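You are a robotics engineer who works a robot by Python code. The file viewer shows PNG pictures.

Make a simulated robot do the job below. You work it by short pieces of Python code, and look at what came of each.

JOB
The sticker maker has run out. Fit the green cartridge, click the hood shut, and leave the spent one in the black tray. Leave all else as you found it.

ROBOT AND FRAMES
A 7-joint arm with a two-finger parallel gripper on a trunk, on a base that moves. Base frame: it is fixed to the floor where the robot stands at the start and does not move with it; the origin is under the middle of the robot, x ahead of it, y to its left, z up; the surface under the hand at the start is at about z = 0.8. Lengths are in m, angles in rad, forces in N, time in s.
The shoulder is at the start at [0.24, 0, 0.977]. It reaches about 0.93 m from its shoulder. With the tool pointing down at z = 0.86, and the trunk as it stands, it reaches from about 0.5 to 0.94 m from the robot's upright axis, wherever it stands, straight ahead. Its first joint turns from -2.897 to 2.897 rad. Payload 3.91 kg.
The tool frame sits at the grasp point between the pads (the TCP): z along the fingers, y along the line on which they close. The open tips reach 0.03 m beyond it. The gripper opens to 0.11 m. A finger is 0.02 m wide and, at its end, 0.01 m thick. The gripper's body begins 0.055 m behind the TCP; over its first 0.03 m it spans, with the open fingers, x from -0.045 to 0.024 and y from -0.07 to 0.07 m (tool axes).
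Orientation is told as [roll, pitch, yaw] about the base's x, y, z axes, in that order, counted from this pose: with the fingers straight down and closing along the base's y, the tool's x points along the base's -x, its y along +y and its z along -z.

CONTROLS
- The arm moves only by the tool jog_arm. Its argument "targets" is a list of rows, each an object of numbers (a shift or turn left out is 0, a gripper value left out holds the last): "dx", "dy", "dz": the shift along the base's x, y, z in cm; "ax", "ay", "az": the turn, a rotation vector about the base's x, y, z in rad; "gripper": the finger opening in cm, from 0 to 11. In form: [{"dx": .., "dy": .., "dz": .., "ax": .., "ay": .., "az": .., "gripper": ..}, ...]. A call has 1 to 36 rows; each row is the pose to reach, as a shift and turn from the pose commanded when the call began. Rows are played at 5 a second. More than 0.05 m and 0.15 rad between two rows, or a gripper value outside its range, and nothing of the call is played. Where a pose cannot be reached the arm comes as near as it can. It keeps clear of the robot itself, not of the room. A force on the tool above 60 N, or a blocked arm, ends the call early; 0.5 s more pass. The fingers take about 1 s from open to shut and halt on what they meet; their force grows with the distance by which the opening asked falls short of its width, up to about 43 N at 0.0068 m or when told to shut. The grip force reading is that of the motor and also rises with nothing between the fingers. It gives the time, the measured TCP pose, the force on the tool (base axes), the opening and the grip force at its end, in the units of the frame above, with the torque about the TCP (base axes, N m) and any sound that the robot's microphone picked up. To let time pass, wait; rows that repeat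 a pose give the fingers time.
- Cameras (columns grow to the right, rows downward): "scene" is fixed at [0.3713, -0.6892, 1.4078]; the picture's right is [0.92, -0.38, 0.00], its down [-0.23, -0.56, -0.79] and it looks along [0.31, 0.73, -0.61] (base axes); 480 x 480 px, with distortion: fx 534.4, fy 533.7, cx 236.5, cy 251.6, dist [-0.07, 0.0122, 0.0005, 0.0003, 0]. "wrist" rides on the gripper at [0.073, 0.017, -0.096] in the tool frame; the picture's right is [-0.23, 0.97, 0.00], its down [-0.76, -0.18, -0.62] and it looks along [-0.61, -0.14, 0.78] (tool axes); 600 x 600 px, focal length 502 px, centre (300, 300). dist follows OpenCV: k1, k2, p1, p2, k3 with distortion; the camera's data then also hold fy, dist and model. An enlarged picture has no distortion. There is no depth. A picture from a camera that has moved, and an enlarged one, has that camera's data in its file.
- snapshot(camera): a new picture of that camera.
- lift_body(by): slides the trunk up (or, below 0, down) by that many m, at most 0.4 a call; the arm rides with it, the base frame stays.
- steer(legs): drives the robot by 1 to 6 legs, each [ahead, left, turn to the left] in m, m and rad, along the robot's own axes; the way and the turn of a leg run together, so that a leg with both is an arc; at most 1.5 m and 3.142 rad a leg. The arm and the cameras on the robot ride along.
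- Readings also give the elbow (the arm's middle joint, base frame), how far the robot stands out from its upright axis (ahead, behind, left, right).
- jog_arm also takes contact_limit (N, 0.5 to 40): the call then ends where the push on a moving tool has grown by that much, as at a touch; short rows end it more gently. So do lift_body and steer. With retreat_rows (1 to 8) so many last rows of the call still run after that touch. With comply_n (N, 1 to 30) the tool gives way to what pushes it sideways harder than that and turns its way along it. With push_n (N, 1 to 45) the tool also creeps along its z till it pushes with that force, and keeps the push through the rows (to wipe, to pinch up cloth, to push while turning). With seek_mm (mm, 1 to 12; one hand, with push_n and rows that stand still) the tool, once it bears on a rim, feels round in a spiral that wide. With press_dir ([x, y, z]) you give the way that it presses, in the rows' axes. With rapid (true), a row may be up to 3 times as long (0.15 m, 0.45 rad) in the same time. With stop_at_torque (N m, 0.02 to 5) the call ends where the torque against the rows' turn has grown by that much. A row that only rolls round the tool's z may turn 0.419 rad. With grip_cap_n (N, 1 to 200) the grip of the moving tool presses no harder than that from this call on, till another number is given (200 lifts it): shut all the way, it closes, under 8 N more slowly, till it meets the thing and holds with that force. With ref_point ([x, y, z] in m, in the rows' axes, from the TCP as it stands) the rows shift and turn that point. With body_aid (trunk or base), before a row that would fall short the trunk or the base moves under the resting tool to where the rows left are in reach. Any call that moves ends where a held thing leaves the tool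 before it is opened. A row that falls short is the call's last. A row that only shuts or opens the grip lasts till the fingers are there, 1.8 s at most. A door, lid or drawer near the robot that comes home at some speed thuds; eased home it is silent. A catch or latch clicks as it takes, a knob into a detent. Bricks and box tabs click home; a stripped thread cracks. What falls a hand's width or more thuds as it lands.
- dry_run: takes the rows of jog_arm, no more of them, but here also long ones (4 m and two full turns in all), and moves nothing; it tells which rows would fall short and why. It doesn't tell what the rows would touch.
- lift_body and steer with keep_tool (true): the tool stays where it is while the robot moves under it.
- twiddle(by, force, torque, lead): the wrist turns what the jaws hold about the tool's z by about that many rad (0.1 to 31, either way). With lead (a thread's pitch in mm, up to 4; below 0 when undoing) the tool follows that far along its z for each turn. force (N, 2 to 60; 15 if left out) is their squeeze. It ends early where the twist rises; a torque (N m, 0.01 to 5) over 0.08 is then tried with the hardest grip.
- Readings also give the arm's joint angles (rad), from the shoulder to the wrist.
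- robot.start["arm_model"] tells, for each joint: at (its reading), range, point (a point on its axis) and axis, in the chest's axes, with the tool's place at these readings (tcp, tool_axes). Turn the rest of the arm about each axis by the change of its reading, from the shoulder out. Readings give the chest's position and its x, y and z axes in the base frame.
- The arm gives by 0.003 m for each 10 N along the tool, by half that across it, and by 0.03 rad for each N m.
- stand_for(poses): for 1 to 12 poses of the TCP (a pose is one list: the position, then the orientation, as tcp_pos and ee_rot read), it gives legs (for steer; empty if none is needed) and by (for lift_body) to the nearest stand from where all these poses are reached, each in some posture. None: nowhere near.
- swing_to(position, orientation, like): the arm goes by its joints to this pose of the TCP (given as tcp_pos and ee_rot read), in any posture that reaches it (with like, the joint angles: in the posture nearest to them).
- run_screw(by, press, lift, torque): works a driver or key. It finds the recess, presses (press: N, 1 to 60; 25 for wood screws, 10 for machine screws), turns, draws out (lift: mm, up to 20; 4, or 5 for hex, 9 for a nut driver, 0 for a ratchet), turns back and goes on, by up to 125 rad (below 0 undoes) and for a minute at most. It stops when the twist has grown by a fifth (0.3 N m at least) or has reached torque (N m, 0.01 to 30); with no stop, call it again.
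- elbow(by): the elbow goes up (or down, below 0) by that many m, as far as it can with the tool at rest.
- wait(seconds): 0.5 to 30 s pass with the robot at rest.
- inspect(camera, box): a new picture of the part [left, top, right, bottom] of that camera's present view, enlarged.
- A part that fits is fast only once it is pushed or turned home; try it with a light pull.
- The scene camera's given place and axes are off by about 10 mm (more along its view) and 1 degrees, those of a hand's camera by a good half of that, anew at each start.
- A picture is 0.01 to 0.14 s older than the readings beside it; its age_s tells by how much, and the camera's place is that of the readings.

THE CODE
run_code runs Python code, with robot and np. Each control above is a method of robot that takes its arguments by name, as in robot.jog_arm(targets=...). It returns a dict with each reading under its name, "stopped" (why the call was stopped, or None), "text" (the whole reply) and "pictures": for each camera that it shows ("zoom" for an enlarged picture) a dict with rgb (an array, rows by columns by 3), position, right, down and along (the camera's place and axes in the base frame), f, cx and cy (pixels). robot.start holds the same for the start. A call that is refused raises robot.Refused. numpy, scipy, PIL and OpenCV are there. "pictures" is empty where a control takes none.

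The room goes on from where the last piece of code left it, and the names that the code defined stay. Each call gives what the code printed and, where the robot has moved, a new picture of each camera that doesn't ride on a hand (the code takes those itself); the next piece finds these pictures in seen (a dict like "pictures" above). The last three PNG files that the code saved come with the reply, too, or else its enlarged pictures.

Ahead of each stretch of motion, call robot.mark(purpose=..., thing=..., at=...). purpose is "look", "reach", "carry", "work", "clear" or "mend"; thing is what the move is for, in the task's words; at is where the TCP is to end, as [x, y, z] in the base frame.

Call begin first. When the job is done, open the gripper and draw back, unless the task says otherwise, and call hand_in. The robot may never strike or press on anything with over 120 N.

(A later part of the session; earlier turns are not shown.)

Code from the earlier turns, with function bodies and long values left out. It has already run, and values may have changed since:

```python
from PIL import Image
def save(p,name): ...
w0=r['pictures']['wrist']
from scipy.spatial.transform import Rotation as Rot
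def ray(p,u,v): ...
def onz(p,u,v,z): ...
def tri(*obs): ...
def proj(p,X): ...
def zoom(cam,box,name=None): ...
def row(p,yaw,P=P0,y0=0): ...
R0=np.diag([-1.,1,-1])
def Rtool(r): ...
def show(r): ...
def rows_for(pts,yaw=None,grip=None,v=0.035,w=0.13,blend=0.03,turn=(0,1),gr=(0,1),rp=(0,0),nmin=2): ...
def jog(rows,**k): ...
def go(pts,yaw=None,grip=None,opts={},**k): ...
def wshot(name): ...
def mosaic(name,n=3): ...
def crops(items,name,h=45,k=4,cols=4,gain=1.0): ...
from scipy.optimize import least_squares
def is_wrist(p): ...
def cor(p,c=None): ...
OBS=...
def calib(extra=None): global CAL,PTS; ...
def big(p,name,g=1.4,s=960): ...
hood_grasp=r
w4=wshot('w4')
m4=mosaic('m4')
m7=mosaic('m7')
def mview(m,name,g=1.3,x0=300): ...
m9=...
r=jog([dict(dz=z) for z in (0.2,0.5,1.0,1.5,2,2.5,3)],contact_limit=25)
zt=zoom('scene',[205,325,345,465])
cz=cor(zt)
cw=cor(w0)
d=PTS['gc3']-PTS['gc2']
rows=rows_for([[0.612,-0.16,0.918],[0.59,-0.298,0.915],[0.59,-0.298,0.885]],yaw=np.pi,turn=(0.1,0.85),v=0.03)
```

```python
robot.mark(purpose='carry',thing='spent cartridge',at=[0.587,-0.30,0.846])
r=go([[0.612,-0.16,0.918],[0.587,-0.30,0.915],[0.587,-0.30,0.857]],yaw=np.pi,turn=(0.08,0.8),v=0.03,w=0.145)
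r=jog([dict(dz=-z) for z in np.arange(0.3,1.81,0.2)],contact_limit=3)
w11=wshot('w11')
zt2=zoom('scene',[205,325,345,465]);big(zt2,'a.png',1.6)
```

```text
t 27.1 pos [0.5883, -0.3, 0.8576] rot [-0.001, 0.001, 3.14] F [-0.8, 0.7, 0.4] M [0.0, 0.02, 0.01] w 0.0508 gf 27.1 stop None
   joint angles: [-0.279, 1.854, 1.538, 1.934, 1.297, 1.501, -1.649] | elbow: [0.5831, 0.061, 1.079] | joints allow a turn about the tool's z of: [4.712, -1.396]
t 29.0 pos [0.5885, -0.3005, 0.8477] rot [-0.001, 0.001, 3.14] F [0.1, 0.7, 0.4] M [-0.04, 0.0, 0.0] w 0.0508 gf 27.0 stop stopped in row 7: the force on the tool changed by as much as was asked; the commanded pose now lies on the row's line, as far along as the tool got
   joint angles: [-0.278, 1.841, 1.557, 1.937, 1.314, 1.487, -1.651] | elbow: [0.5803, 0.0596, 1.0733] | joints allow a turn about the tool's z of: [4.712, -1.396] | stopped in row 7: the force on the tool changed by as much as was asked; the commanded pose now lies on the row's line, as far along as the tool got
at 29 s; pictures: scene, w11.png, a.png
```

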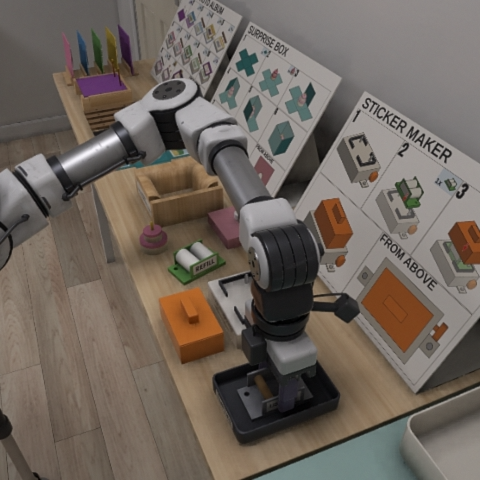

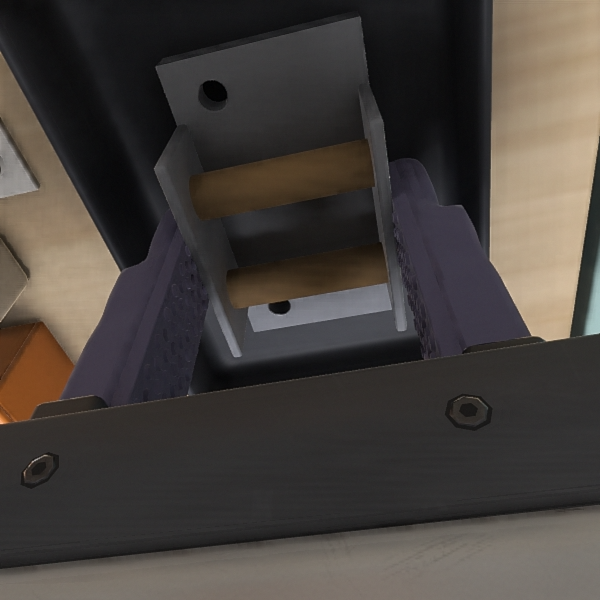

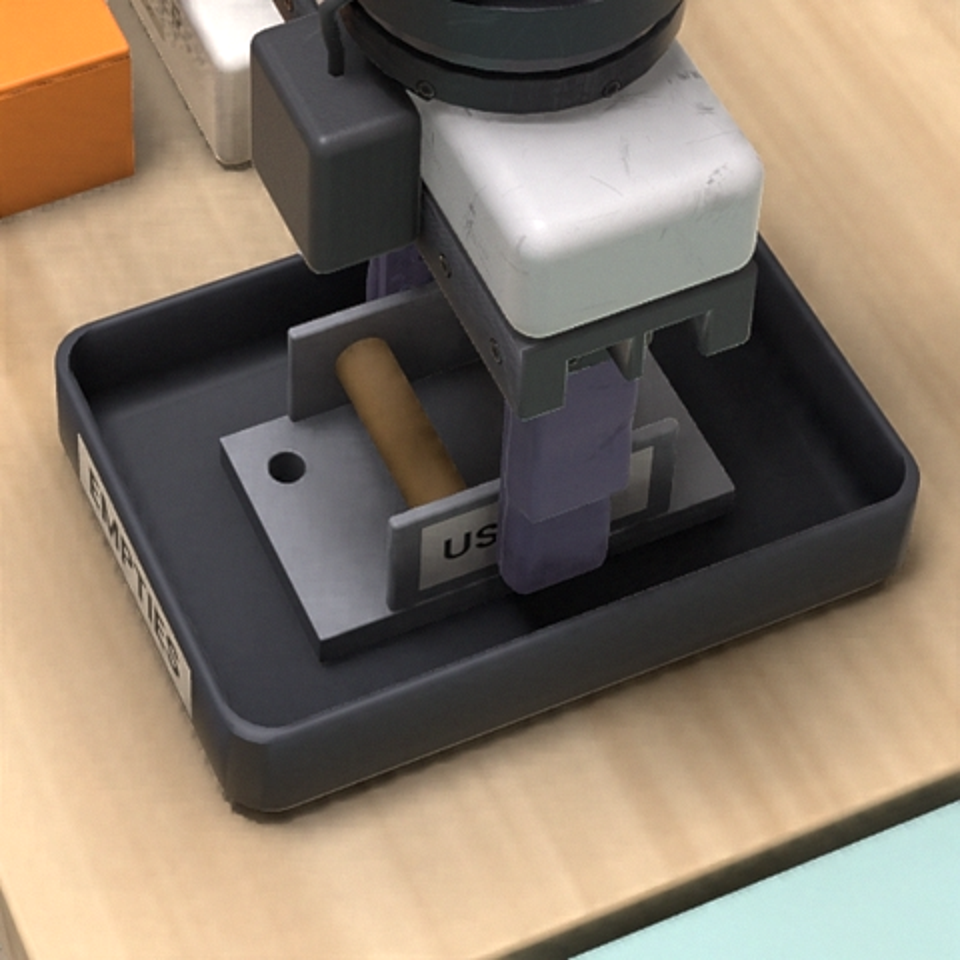

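```python
zn=zoom('scene',[125,180,245,300]);big(zn,'a.png',1.5)
G={}
for n,z in(('gc1',0.807),('gc2',0.80),('gc3',0.80),('gc4',0.807)):
    q=np.array([onz(cor(p),u,v,z) for p,u,v in OBS[n]]);G[n]=q.mean(0);print(n,q[:,:2].ravel())
d=G['gc3']-G['gc2']+G['gc4']-G['gc1'];gy=np.arctan2(d[1],d[0]);gc=np.mean(list(G.values()),0);print(gy,gc)
rows=rows_for([[0.5885,-0.30,0.92],[gc[0],gc[1],0.92],[gc[0],gc[1],0.843]],yaw=np.pi+gy,turn=(0.2,0.8),v=0.04)
print(len(rows),robot.dry_run(targets=rows)['text'])
```

```text
gc1 [0.5296 0.0228 0.5305 0.022 ]
gc2 [ 0.5445 -0.0274  0.5451 -0.0271  0.5439 -0.0282]
gc3 [ 0.6322 -0.0022  0.6313 -0.0023  0.6321 -0.0025  0.6324 -0.0034]
gc4 [0.6169 0.0473 0.6185 0.0479 0.6187 0.0478]
0.27878642966478606 [0.5812 0.01   0.8035]
14 every row is in reach
at 29 s; pictures: scene, a.png
```

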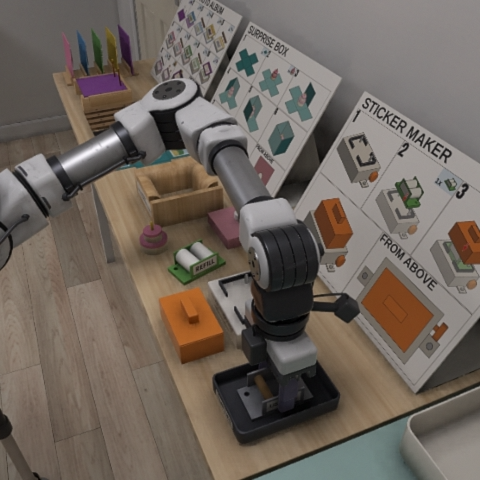

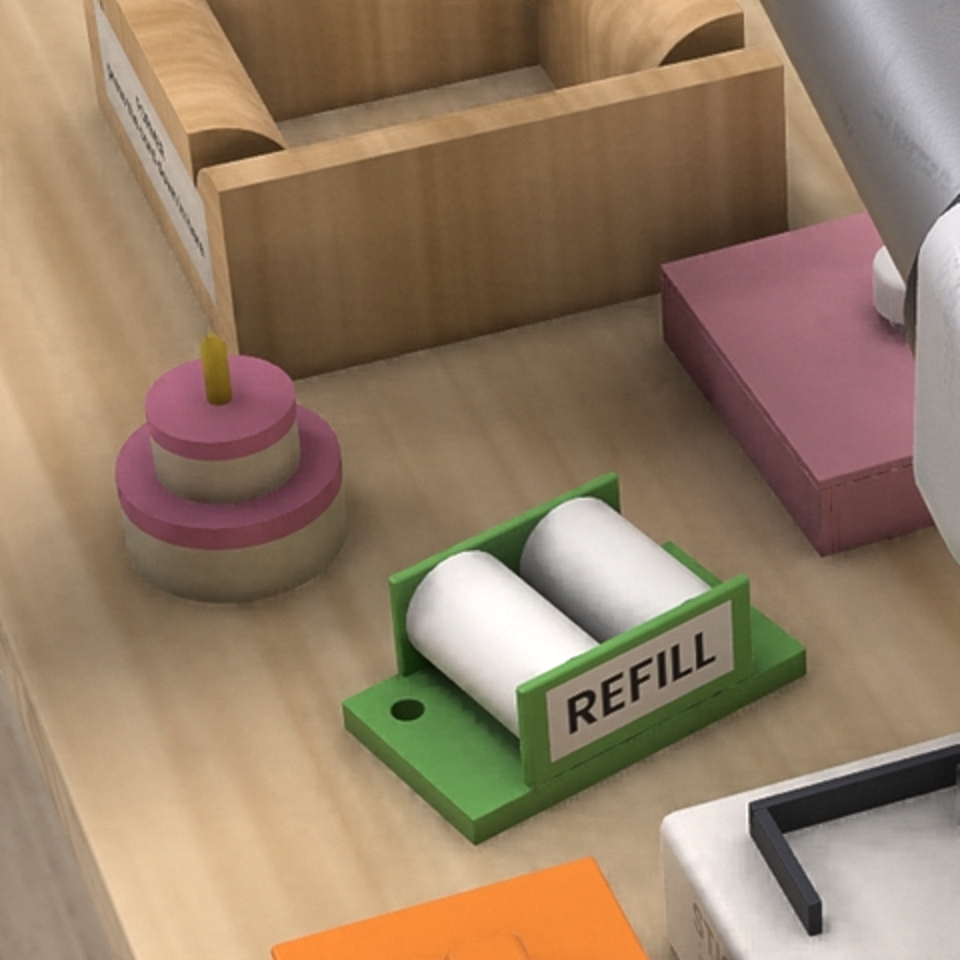

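```python
robot.mark(purpose='clear',thing='spent cartridge',at=[0.5885,-0.30,0.92])
r=jog([dict(gripper=6.5)])
robot.mark(purpose='reach',thing='green cartridge',at=[0.5812,0.01,0.843])
r=go([[0.5885,-0.3005,0.922],[0.5815,0.01,0.922],[0.5815,0.01,0.882]],yaw=np.pi+gy,grip=7.2,turn=(0.2,0.8),gr=(0.15,0.25),v=0.035,blend=0.035)
w12=wshot('w12');m12=mosaic('m12');mview(m12,'b.png')
zb=zoom('scene',[205,255,295,345]);big(zb,'a.png',1.4)
```

```text
t 29.7 pos [0.5884, -0.3005, 0.8477] rot [-0.001, 0.001, 3.138] F [0.0, 0.2, -0.1] M [0.03, -0.01, 0.01] w 0.065 gf 0.0 stop None
   mean force: [-0.13, -0.41, 0.41] | joint angles: [-0.278, 1.841, 1.557, 1.937, 1.314, 1.487, -1.651] | elbow: [0.5803, 0.0596, 1.0733] | joints allow a turn about the tool's z of: [4.712, -1.396]
t 33.1 pos [0.5818, 0.0113, 0.8814] rot [0.006, -0.004, -2.858] F [0.1, -1.0, 0.9] M [0.01, -0.01, 0.01] w 0.0718 gf 0.1 stop None
   joint angles: [-1.215, 1.744, 1.307, 2.299, 1.264, 1.644, -1.405] | elbow: [0.3969, 0.3211, 1.0484] | joints allow a turn about the tool's z of: [4.363, -1.571]
at 33 s; pictures: scene, w12.png, b.png, a.png
```

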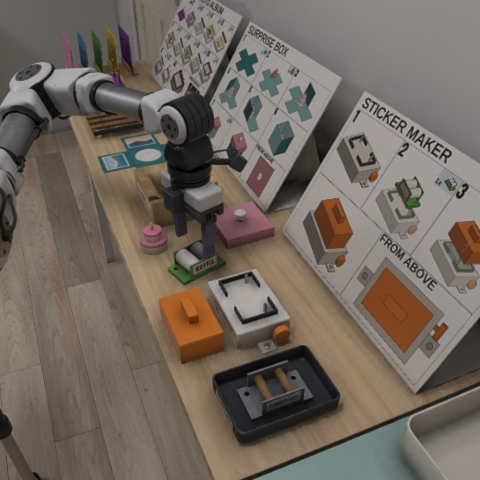

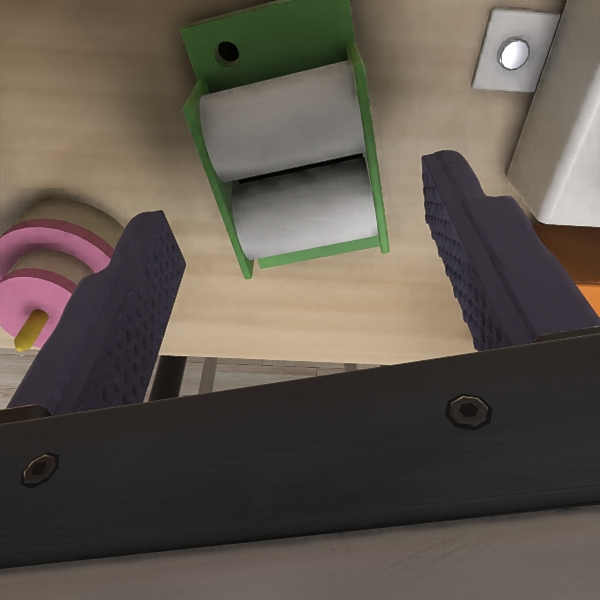

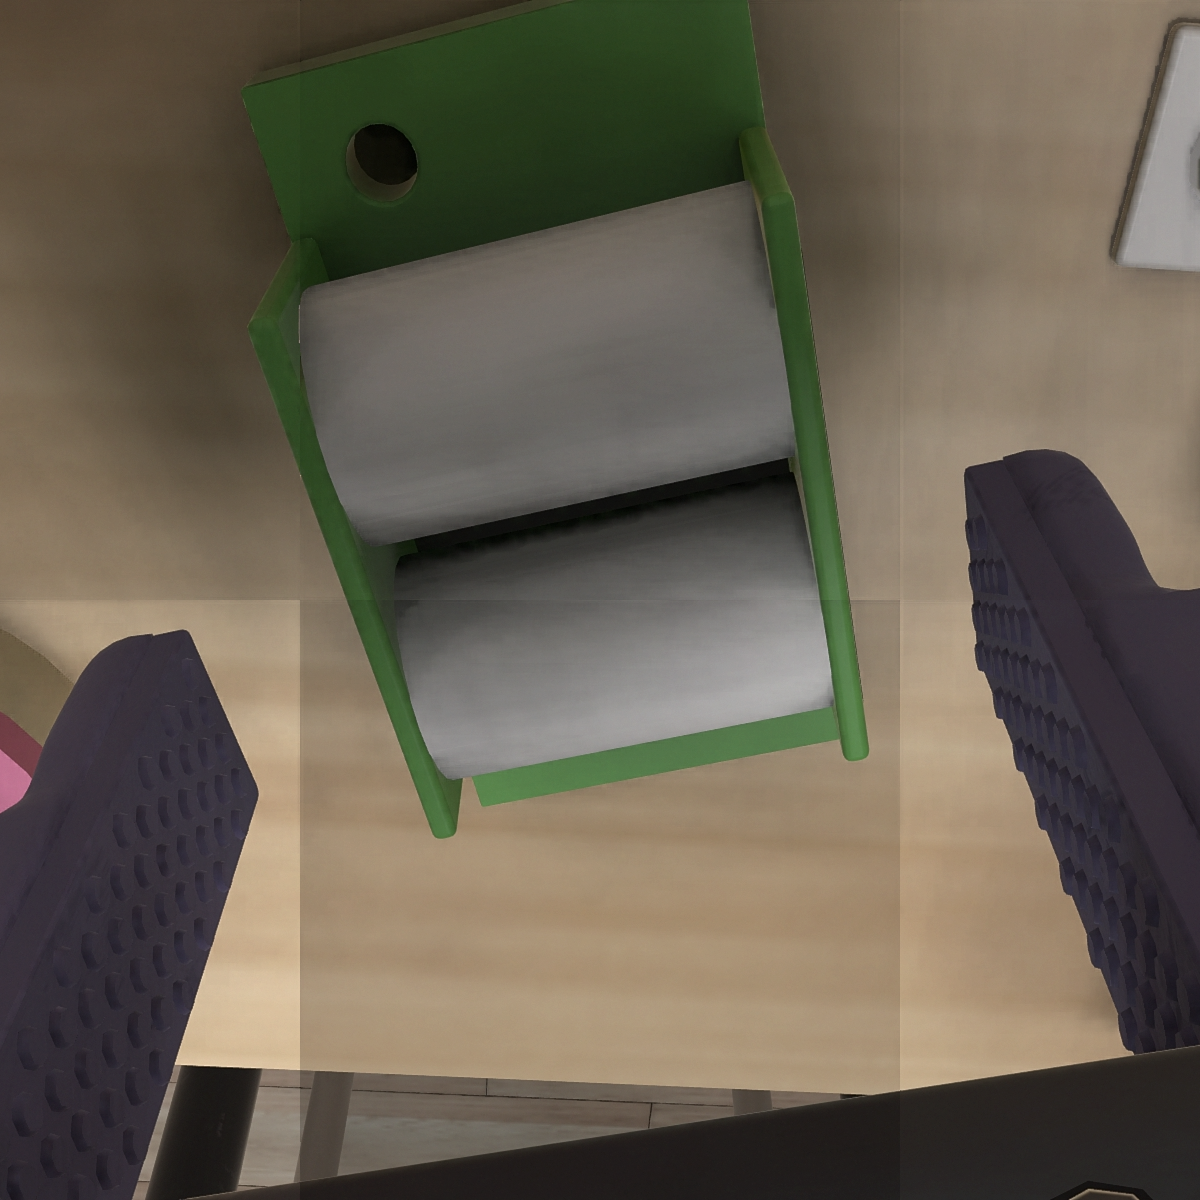

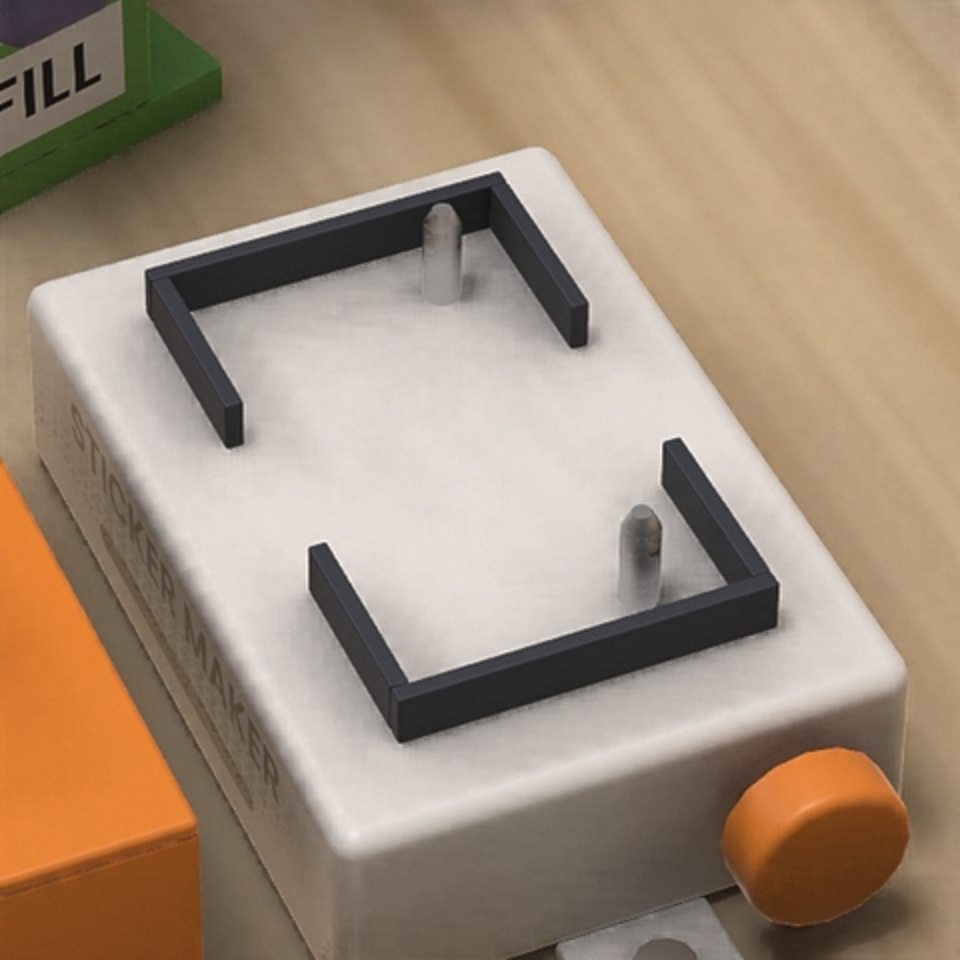

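```python
def plates(m,px,z):
    q=np.array([onz(cor(m),u,v,z) for u,v in px]) # FR,BR,BL,FL
    d=q[3]-q[0]+q[2]-q[1]
    return q.mean(0),np.arctan2(d[1],d[0]),np.linalg.norm(d)/2,np.linalg.norm(q[1]-q[0]+q[2]-q[3])/2
a=plates(m7,[(1063,211),(554,331),(730,830),(1139,758)],0.8715);print(a)
b=plates(m12,[(1078,207),(563,329),(745,832),(1156,754)],0.835);print(b)
print(plates(m9,[(1129,373),(483,507),(713,1062),(1204,985)],0.8715))
gyaw=b[1]+(1.5708-a[1]);tg=[b[0][0],b[0][1],0.843];print(gyaw,tg)
assert np.linalg.norm(np.array(tg[:2])-gc[:2])<0.003
robot.mark(purpose='reach',thing='green cartridge',at=[float(x) for x in tg])
r=go([tg],yaw=gyaw,v=0.012,opts=dict(contact_limit=6))
if r['stopped'] is None:
    r=jog([dict(gripper=0)],grip_cap_n=30);green_grasp=r
w13=wshot('w13');m13=mosaic('m13');mview(m13,'b.png')
```

```text
(array([ 0.6179, -0.1354,  0.8715]), np.float64(1.5699679886022626), np.float64(0.05966088886711233), np.float64(0.048645774475725524))
(array([0.5801, 0.0111, 0.835 ]), np.float64(-2.8504985510589442), np.float64(0.05988779855135983), np.float64(0.04885648067021171))
(array([ 0.6177, -0.1359,  0.8715]), np.float64(1.5702743769453134), np.float64(0.059297919777875865), np.float64(0.048510101163148016))
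-2.849666539661207 [np.float64(0.580113386605456), np.float64(0.011106636063491744), 0.843]
t 35.1 pos [0.5789, 0.0107, 0.8427] rot [-0.002, 0.002, -2.849] F [0.8, -0.2, -0.3] M [0.01, -0.01, 0.0] w 0.0718 gf 0.1 stop None
   joint angles: [-1.216, 1.71, 1.405, 2.337, 1.358, 1.593, -1.429] | elbow: [0.3977, 0.32, 1.0336] | joints allow a turn about the tool's z of: [4.363, -1.571]
t 36.2 pos [0.5789, 0.0107, 0.8426] rot [-0.002, 0.002, -2.849] F [0.0, -0.5, 0.7] M [0.03, 0.03, -0.02] w 0.0508 gf 27.4 stop None
   mean force: [0.12, -0.07, 0.14] | joint angles: [-1.216, 1.71, 1.405, 2.337, 1.358, 1.593, -1.429] | elbow: [0.3977, 0.32, 1.0336] | joints allow a turn about the tool's z of: [4.363, -1.571]
at 36 s; pictures: scene, w13.png, b.png
```

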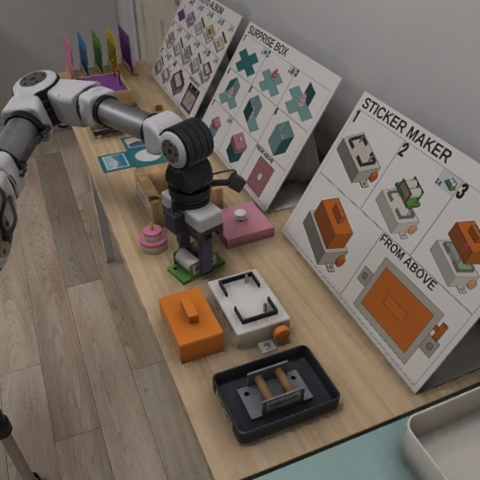

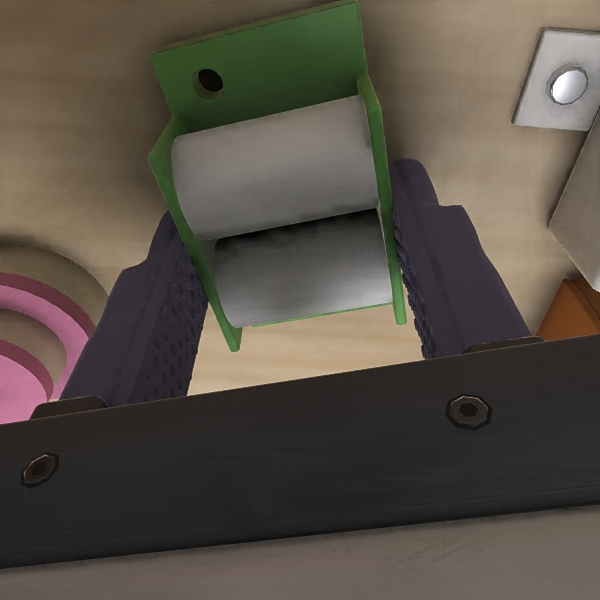

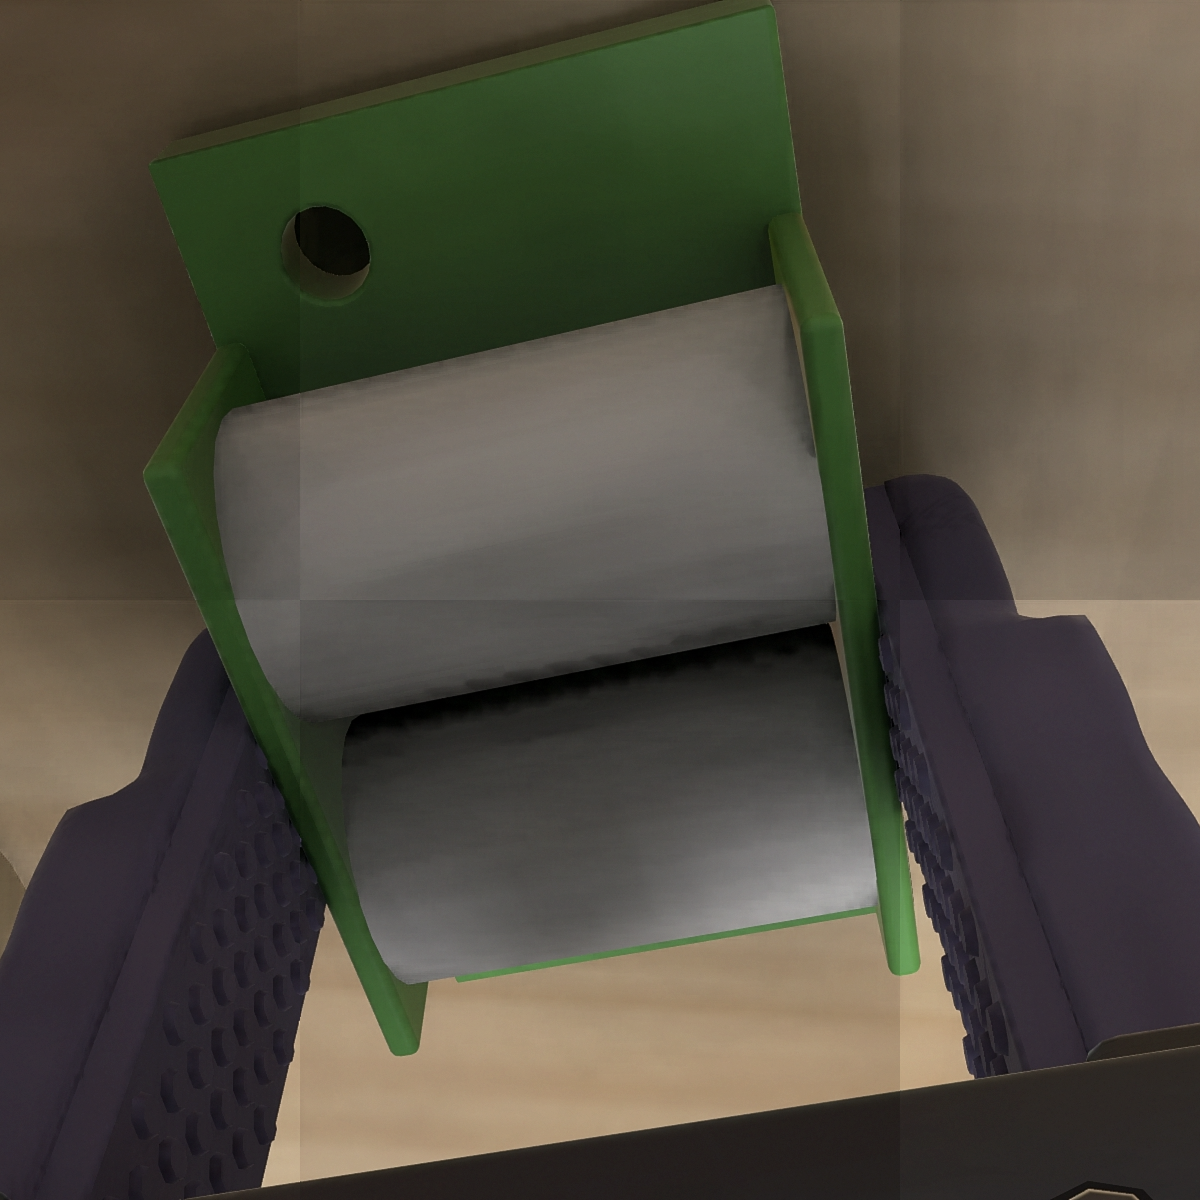

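```python
# cartridge model, machine axes, origin bottom centre
MOD={'FR':(-.0243,-.0298,.0355),'BR':(.0243,-.0298,.0355),'BL':(.0243,.0298,.0355),'FL':(-.0243,.0298,.0355),'hole':(.014,-.0355,.0072),'cBR':(.026,-.0455,.0072),'cFR':(-.026,-.0455,.0072),'cBL':(.026,.0455,.0072)}
def fitpose(m,px,x0,mod=MOD,sr=0.01):
    c=cor(m)
    def f(x):
        R=Rot.from_euler('xyz',x[3:]).as_matrix()
        return np.r_[np.concatenate([proj(c,x[:3]+R@mod[k])-px[k] for k in px])/1.5,x[3:5]/sr]
    s=least_squares(f,x0,x_scale=0.001);return s.x,np.sqrt(np.mean(s.fun**2))
def intool(m,x): return Rtool(m['r']).T@(x[:3]-m['r']['tcp_pos'])
xs,e=fitpose(m9,{'FR':(1129,373),'BR':(483,507),'BL':(713,1062),'FL':(1204,985),'hole':(638,285),'cBR':(466,200),'cFR':(1080,48),'cBL':(762,998)},[0.6176,-0.135,0.836,0,0,0]);print(xs,e,intool(m9,xs))
xg,e=fitpose(m13,{'FR':(1123,330),'BR':(463,479),'BL':(704,1047),'FL':(1203,967),'hole':(626,254),'cBR':(448,162),'cFR':(1075,4),'cBL':(758,982)},[0.58,0.011,0.8,0,0,1.86]);print(xg,e,intool(m13,xg))
off=intool(m13,xg)
BAY=np.array([0.6178,-0.1354,0.836])
Rt=Rot.from_euler('z',1.574).as_matrix()@R0
seat=BAY-Rt@off;print('seat',seat)
assert np.linalg.norm(seat-[0.6176,-0.134,0.879])<0.003
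robot.mark(purpose='carry',thing='green cartridge',at=[float(x) for x in seat])
r=go([[0.579,0.0107,0.922],[seat[0],seat[1],0.922],[seat[0],seat[1],0.904]],yaw=1.574,turn=(0.2,0.92),v=0.03,w=0.145,blend=0.03)
w14=wshot('w14');m14=mosaic('m14');mview(m14,'b.png')
zb=zoom('scene',[205,245,295,335]);big(zb,'a.png',1.5)
```

```text
[ 0.6177 -0.1359  0.8361 -0.0006  0.0029 -0.0006] 1.4228812228293433 [-0.0006 -0.0005  0.0437]
[ 0.5807  0.0117  0.801  -0.0045  0.0058  1.8674] 1.0948533153879911 [ 0.0019 -0.0004  0.0416]
seat [ 0.6174 -0.1335  0.8776]
t 41.1 pos [0.6172, -0.1334, 0.9045] rot [-0.008, 0.003, 1.575] F [-0.8, 0.0, -1.5] M [0.04, 0.04, 0.02] w 0.0508 gf 27.0 stop None
   joint angles: [-0.749, 1.792, 1.325, 2.096, 1.26, 1.662, 0.178] | elbow: [0.5153, 0.2138, 1.0663] | joints allow a turn about the tool's z of: [2.793, -3.316]
at 41 s; pictures: scene, w14.png, b.png, a.png
```

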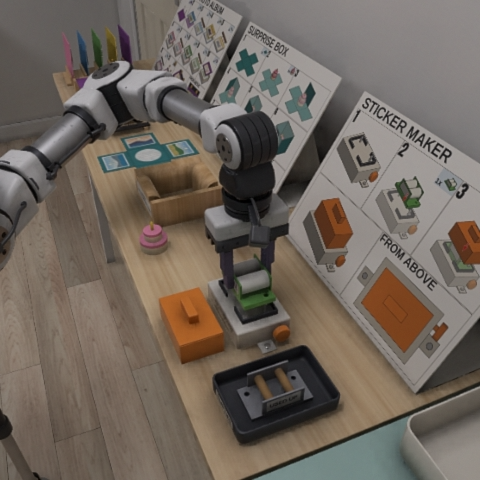

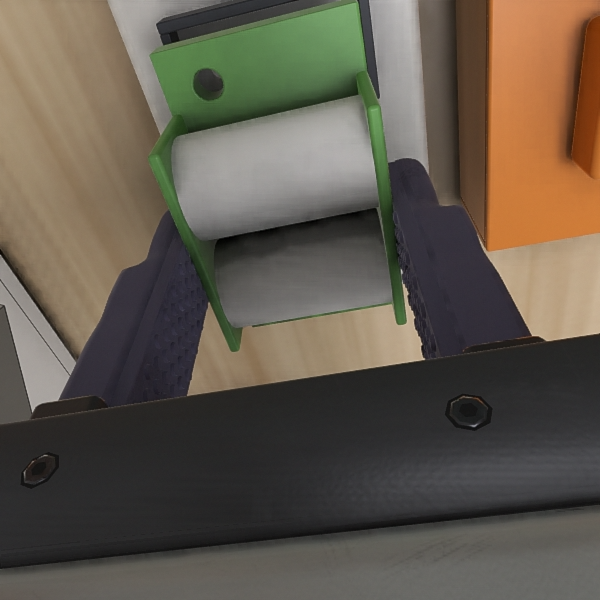

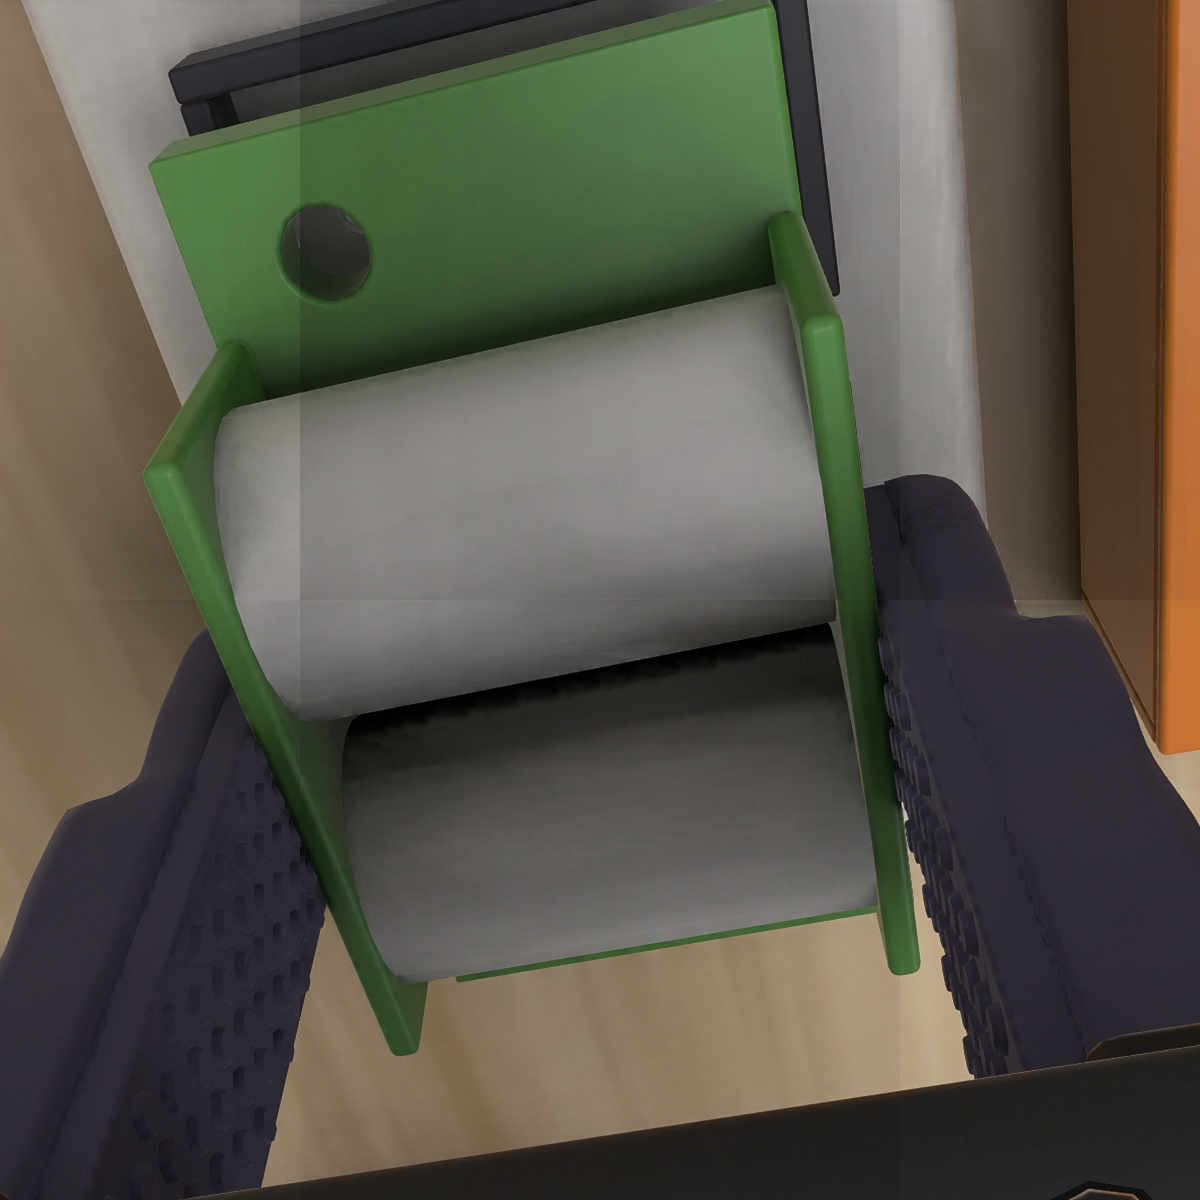

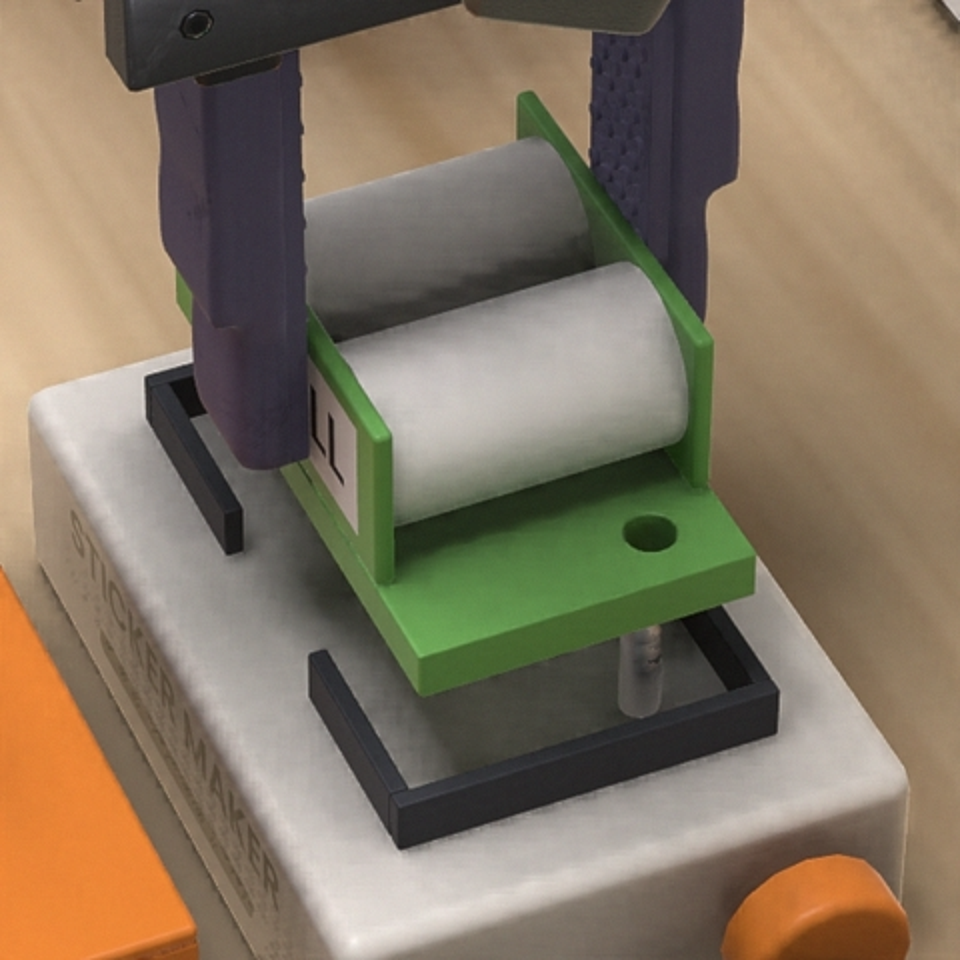

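```python
for m,a,b in((m7,(485,67),(1107,272)),(m9,(395,165),(1164,407)),(m14,(467,73),(1140,296))):
    print(onz(cor(m),*a,0.8444),onz(cor(m),*b,0.8444))
xg,e=fitpose(m14,{'FR':(1123,330),'BR':(463,479),'BL':(704,1047),'FL':(1203,967),'hole':(626,254),'cBR':(448,164),'cFR':(1075,5),'cBL':(758,982)},[0.6176,-0.135,0.86,0,0,0]);print(xg,e)
zc_=xg[2]+0.0072
print('scene hole',onz(cor(zb),325,266.5,zc_),'tri',tri((cor(zb),325,266.5),(cor(m14),626,254)),'pin',PTS['pinR'])
print(tri((cor(zb),378.5,277),(cor(m14),448,164)),PTS['cBR'])
print(tri((cor(zb),263,47.5),(cor(m14),704,1047)),PTS['plBL'])
print(tri((cor(zb),351.5,169),(cor(m14),463,479)),PTS['plBR'])
```

```text
[ 0.6476 -0.1845  0.8444] [ 0.5884 -0.1511  0.8444]
[ 0.6479 -0.1853  0.8444] [ 0.5885 -0.1516  0.8444]
[ 0.6482 -0.1844  0.8444] [ 0.5887 -0.1508  0.8444]
[ 0.6188 -0.1357  0.8619 -0.0043 -0.0006  0.0072] 1.0195120325233475
scene hole [ 0.6324 -0.171   0.8691] tri (array([ 0.6327, -0.1712,  0.8692]), [0.0003, 0.0003]) pin [ 0.6318 -0.1709  0.8527]
(array([ 0.6448, -0.181 ,  0.8692]), [0.0003, 0.0003]) [ 0.6438 -0.1807  0.843 ]
(array([ 0.6425, -0.1058,  0.8974]), [0.0003, 0.0003]) [ 0.642  -0.1058  0.8717]
(array([ 0.6431, -0.165 ,  0.8975]), [0.0003, 0.0003]) [ 0.6421 -0.1651  0.8715]
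at 41 s; pictures: none, as the robot has not moved
```

```python
robot.mark(purpose='carry',thing='green cartridge',at=[0.6168,-0.1333,0.878])
rows=[dict(dx=-0.06,dy=0.02,ax=0.005,ay=-0.001,az=-0.002,dz=-z) for z in (0.4,0.75,1.0,1.25,1.5,1.75,2.0,2.25,2.5,2.7,2.9,3.1)]
r=jog(rows,contact_limit=6)
w15=wshot('w15');m15=mosaic('m15');mview(m15,'b.png')
zb=zoom('scene',[205,255,295,345]);big(zb,'a.png',1.5)
```

```text
t 44.0 pos [0.6175, -0.1347, 0.8802] rot [-0.002, -0.004, 1.575] F [-0.2, 0.5, 1.2] M [0.02, 0.01, 0.03] w 0.0508 gf 27.3 stop stopped in row 12: the force on the tool changed by as much as was asked; the commanded pose now lies on the row's line, as far along as the tool got
   joint angles: [-0.745, 1.768, 1.379, 2.117, 1.306, 1.632, 0.169] | elbow: [0.5228, 0.2143, 1.0543] | joints allow a turn about the tool's z of: [2.793, -3.316] | stopped in row 12: the force on the tool changed by as much as was asked; the commanded pose now lies on the row's line, as far along as the tool got
at 44 s; pictures: scene, w15.png, b.png, a.png
```

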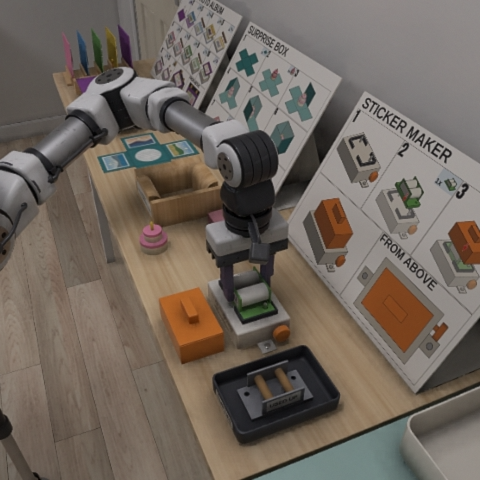

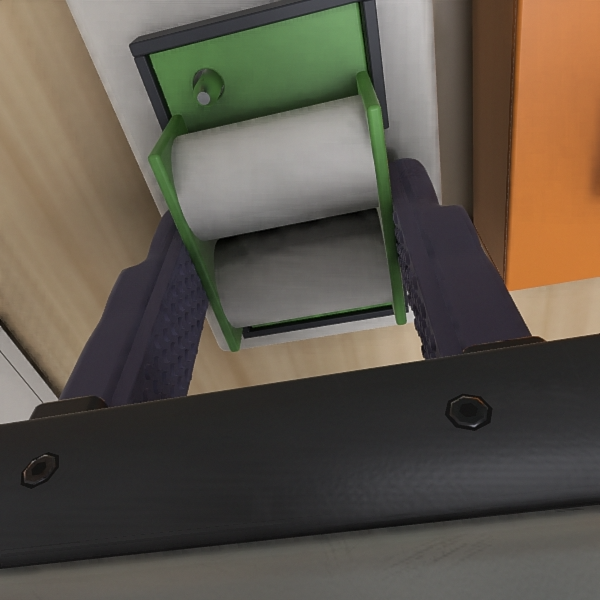

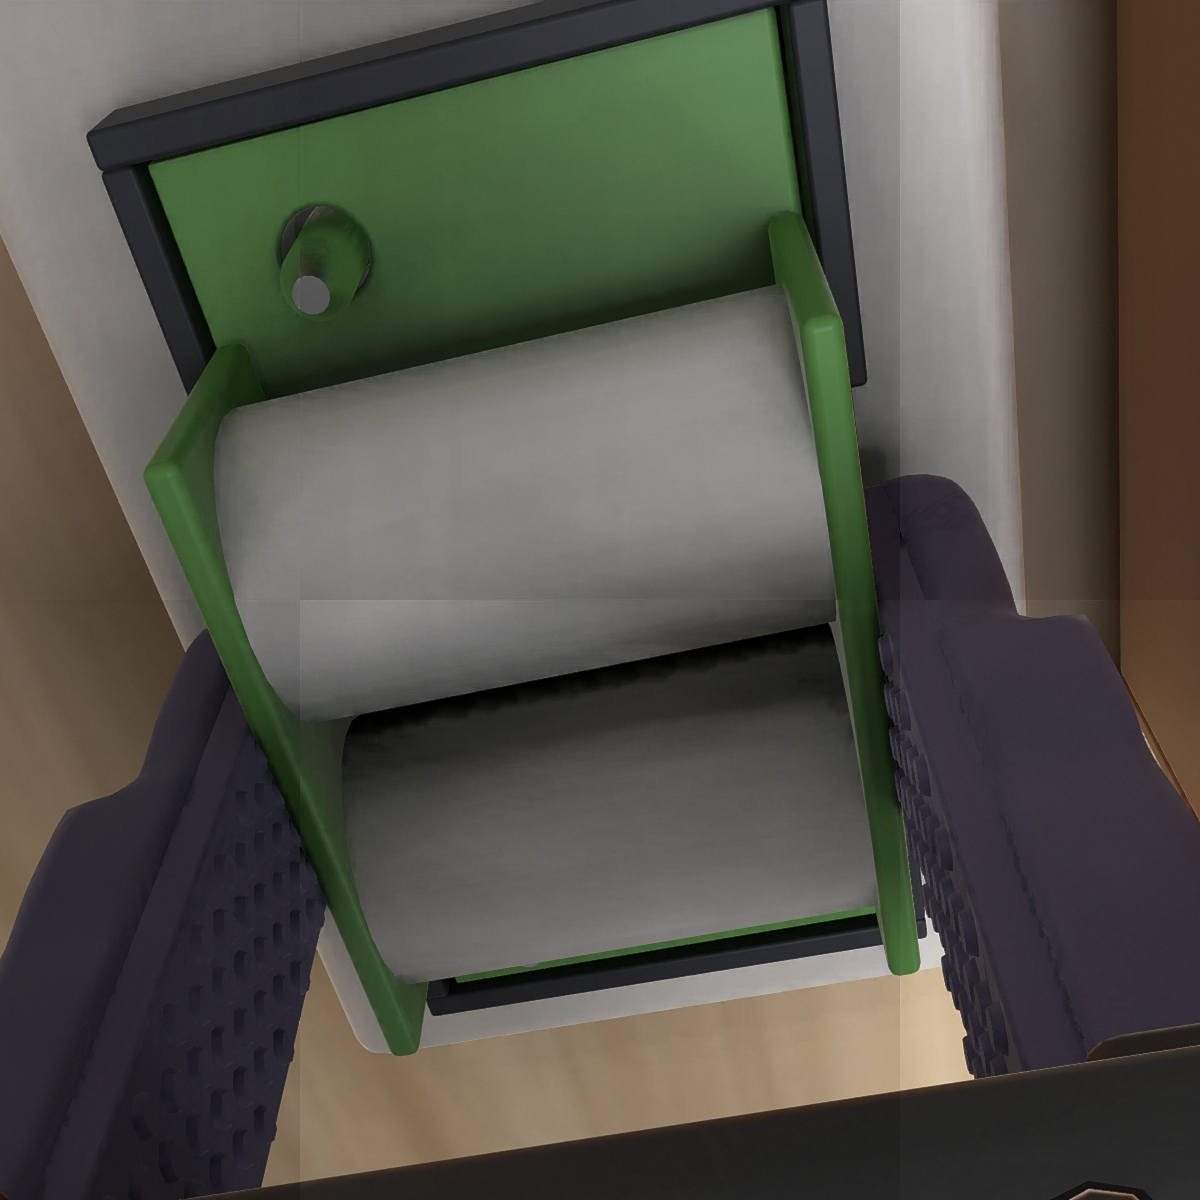

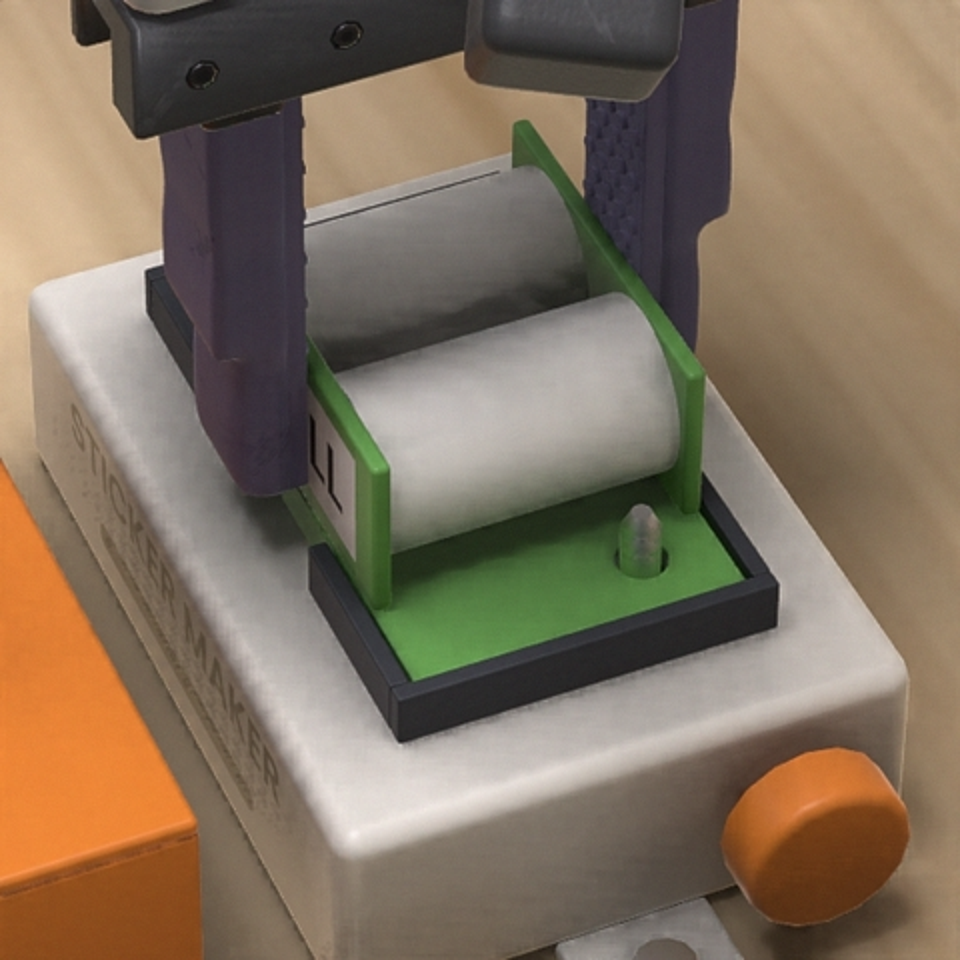

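```python
robot.mark(purpose='clear',thing='green cartridge',at=[0.6175,-0.1347,0.925])
r=jog([dict(gripper=6.6)])
robot.mark(purpose='reach',thing='hood',at=[0.5227,-0.1381,0.8732])
r=go([[0.6175,-0.1347,0.927],[0.5227,-0.1378,0.927],[0.5227,-0.1378,0.893]],yaw=1.576,grip=3.2,v=0.025,blend=0.022,gr=(0.35,0.8))
w16=wshot('w16')
print(onz(cor(w4),105.5,39,0.8773)-hood_grasp['tcp_pos'])
r=go([[0.5225,-0.1379,0.8732]],yaw=1.576,v=0.01,opts=dict(contact_limit=6))
w17=wshot('w17')
```

```text
t 44.8 pos [0.6174, -0.1347, 0.8801] rot [-0.002, -0.004, 1.573] F [-0.5, -0.1, -0.1] M [0.03, 0.0, -0.03] w 0.0661 gf 0.1 stop None
   mean force: [-0.07, 0.28, 0.14] | joint angles: [-0.745, 1.768, 1.379, 2.117, 1.306, 1.632, 0.169] | elbow: [0.5228, 0.2143, 1.0543] | joints allow a turn about the tool's z of: [2.793, -3.316]
t 47.1 pos [0.5228, -0.1354, 0.891] rot [-0.005, -0.002, 1.576] F [0.0, 0.8, -0.2] M [-0.03, -0.02, 0.02] w 0.0323 gf 0.0 stop None
   joint angles: [-0.796, 1.817, 1.271, 2.372, 1.19, 1.597, -0.052] | elbow: [0.5036, 0.2216, 1.0741] | joints allow a turn about the tool's z of: [3.142, -2.967]
[ 0.0334 -0.053  -0.0322]
t 48.1 pos [0.5226, -0.1409, 0.873] rot [0.008, 0.003, 1.574] F [0.4, -0.1, 0.3] M [-0.01, 0.01, -0.02] w 0.0323 gf 0.0 stop None
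   joint angles: [-0.784, 1.798, 1.319, 2.381, 1.227, 1.571, -0.059] | elbow: [0.5094, 0.2222, 1.0654] | joints allow a turn about the tool's z of: [3.142, -2.967]
at 48 s; pictures: scene, w16.png, w17.png
```

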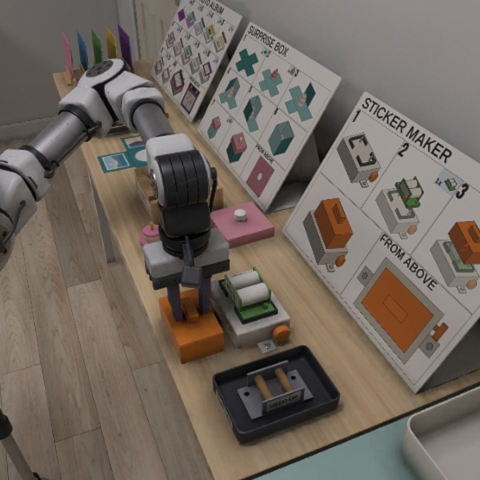

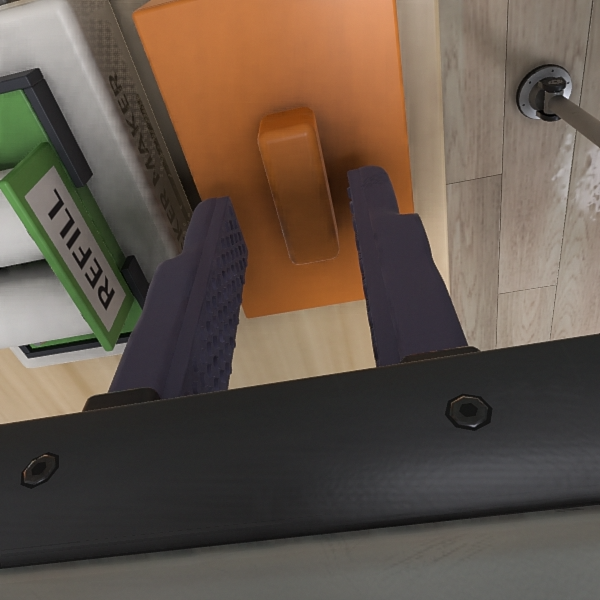

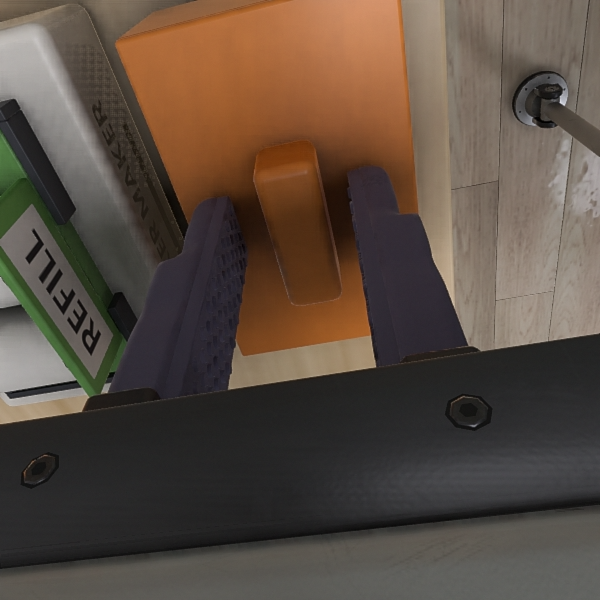

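```python
r=jog([dict(gripper=0)],grip_cap_n=200)
w18=wshot('w18');m18=mosaic('m18');mview(m18,'b.png');mview(m4,'a.png')
```

```text
t 48.9 pos [0.5226, -0.1409, 0.8731] rot [0.008, 0.004, 1.574] F [-0.3, 1.4, -0.2] M [-0.04, 0.01, 0.02] w 0.0146 gf 42.9 stop None
   mean force: [-0.02, -0.21, 0.03] | joint angles: [-0.784, 1.798, 1.319, 2.381, 1.227, 1.571, -0.059] | elbow: [0.5094, 0.2222, 1.0654] | joints allow a turn about the tool's z of: [3.142, -2.967]
at 49 s; pictures: scene, w18.png, b.png, a.png
```

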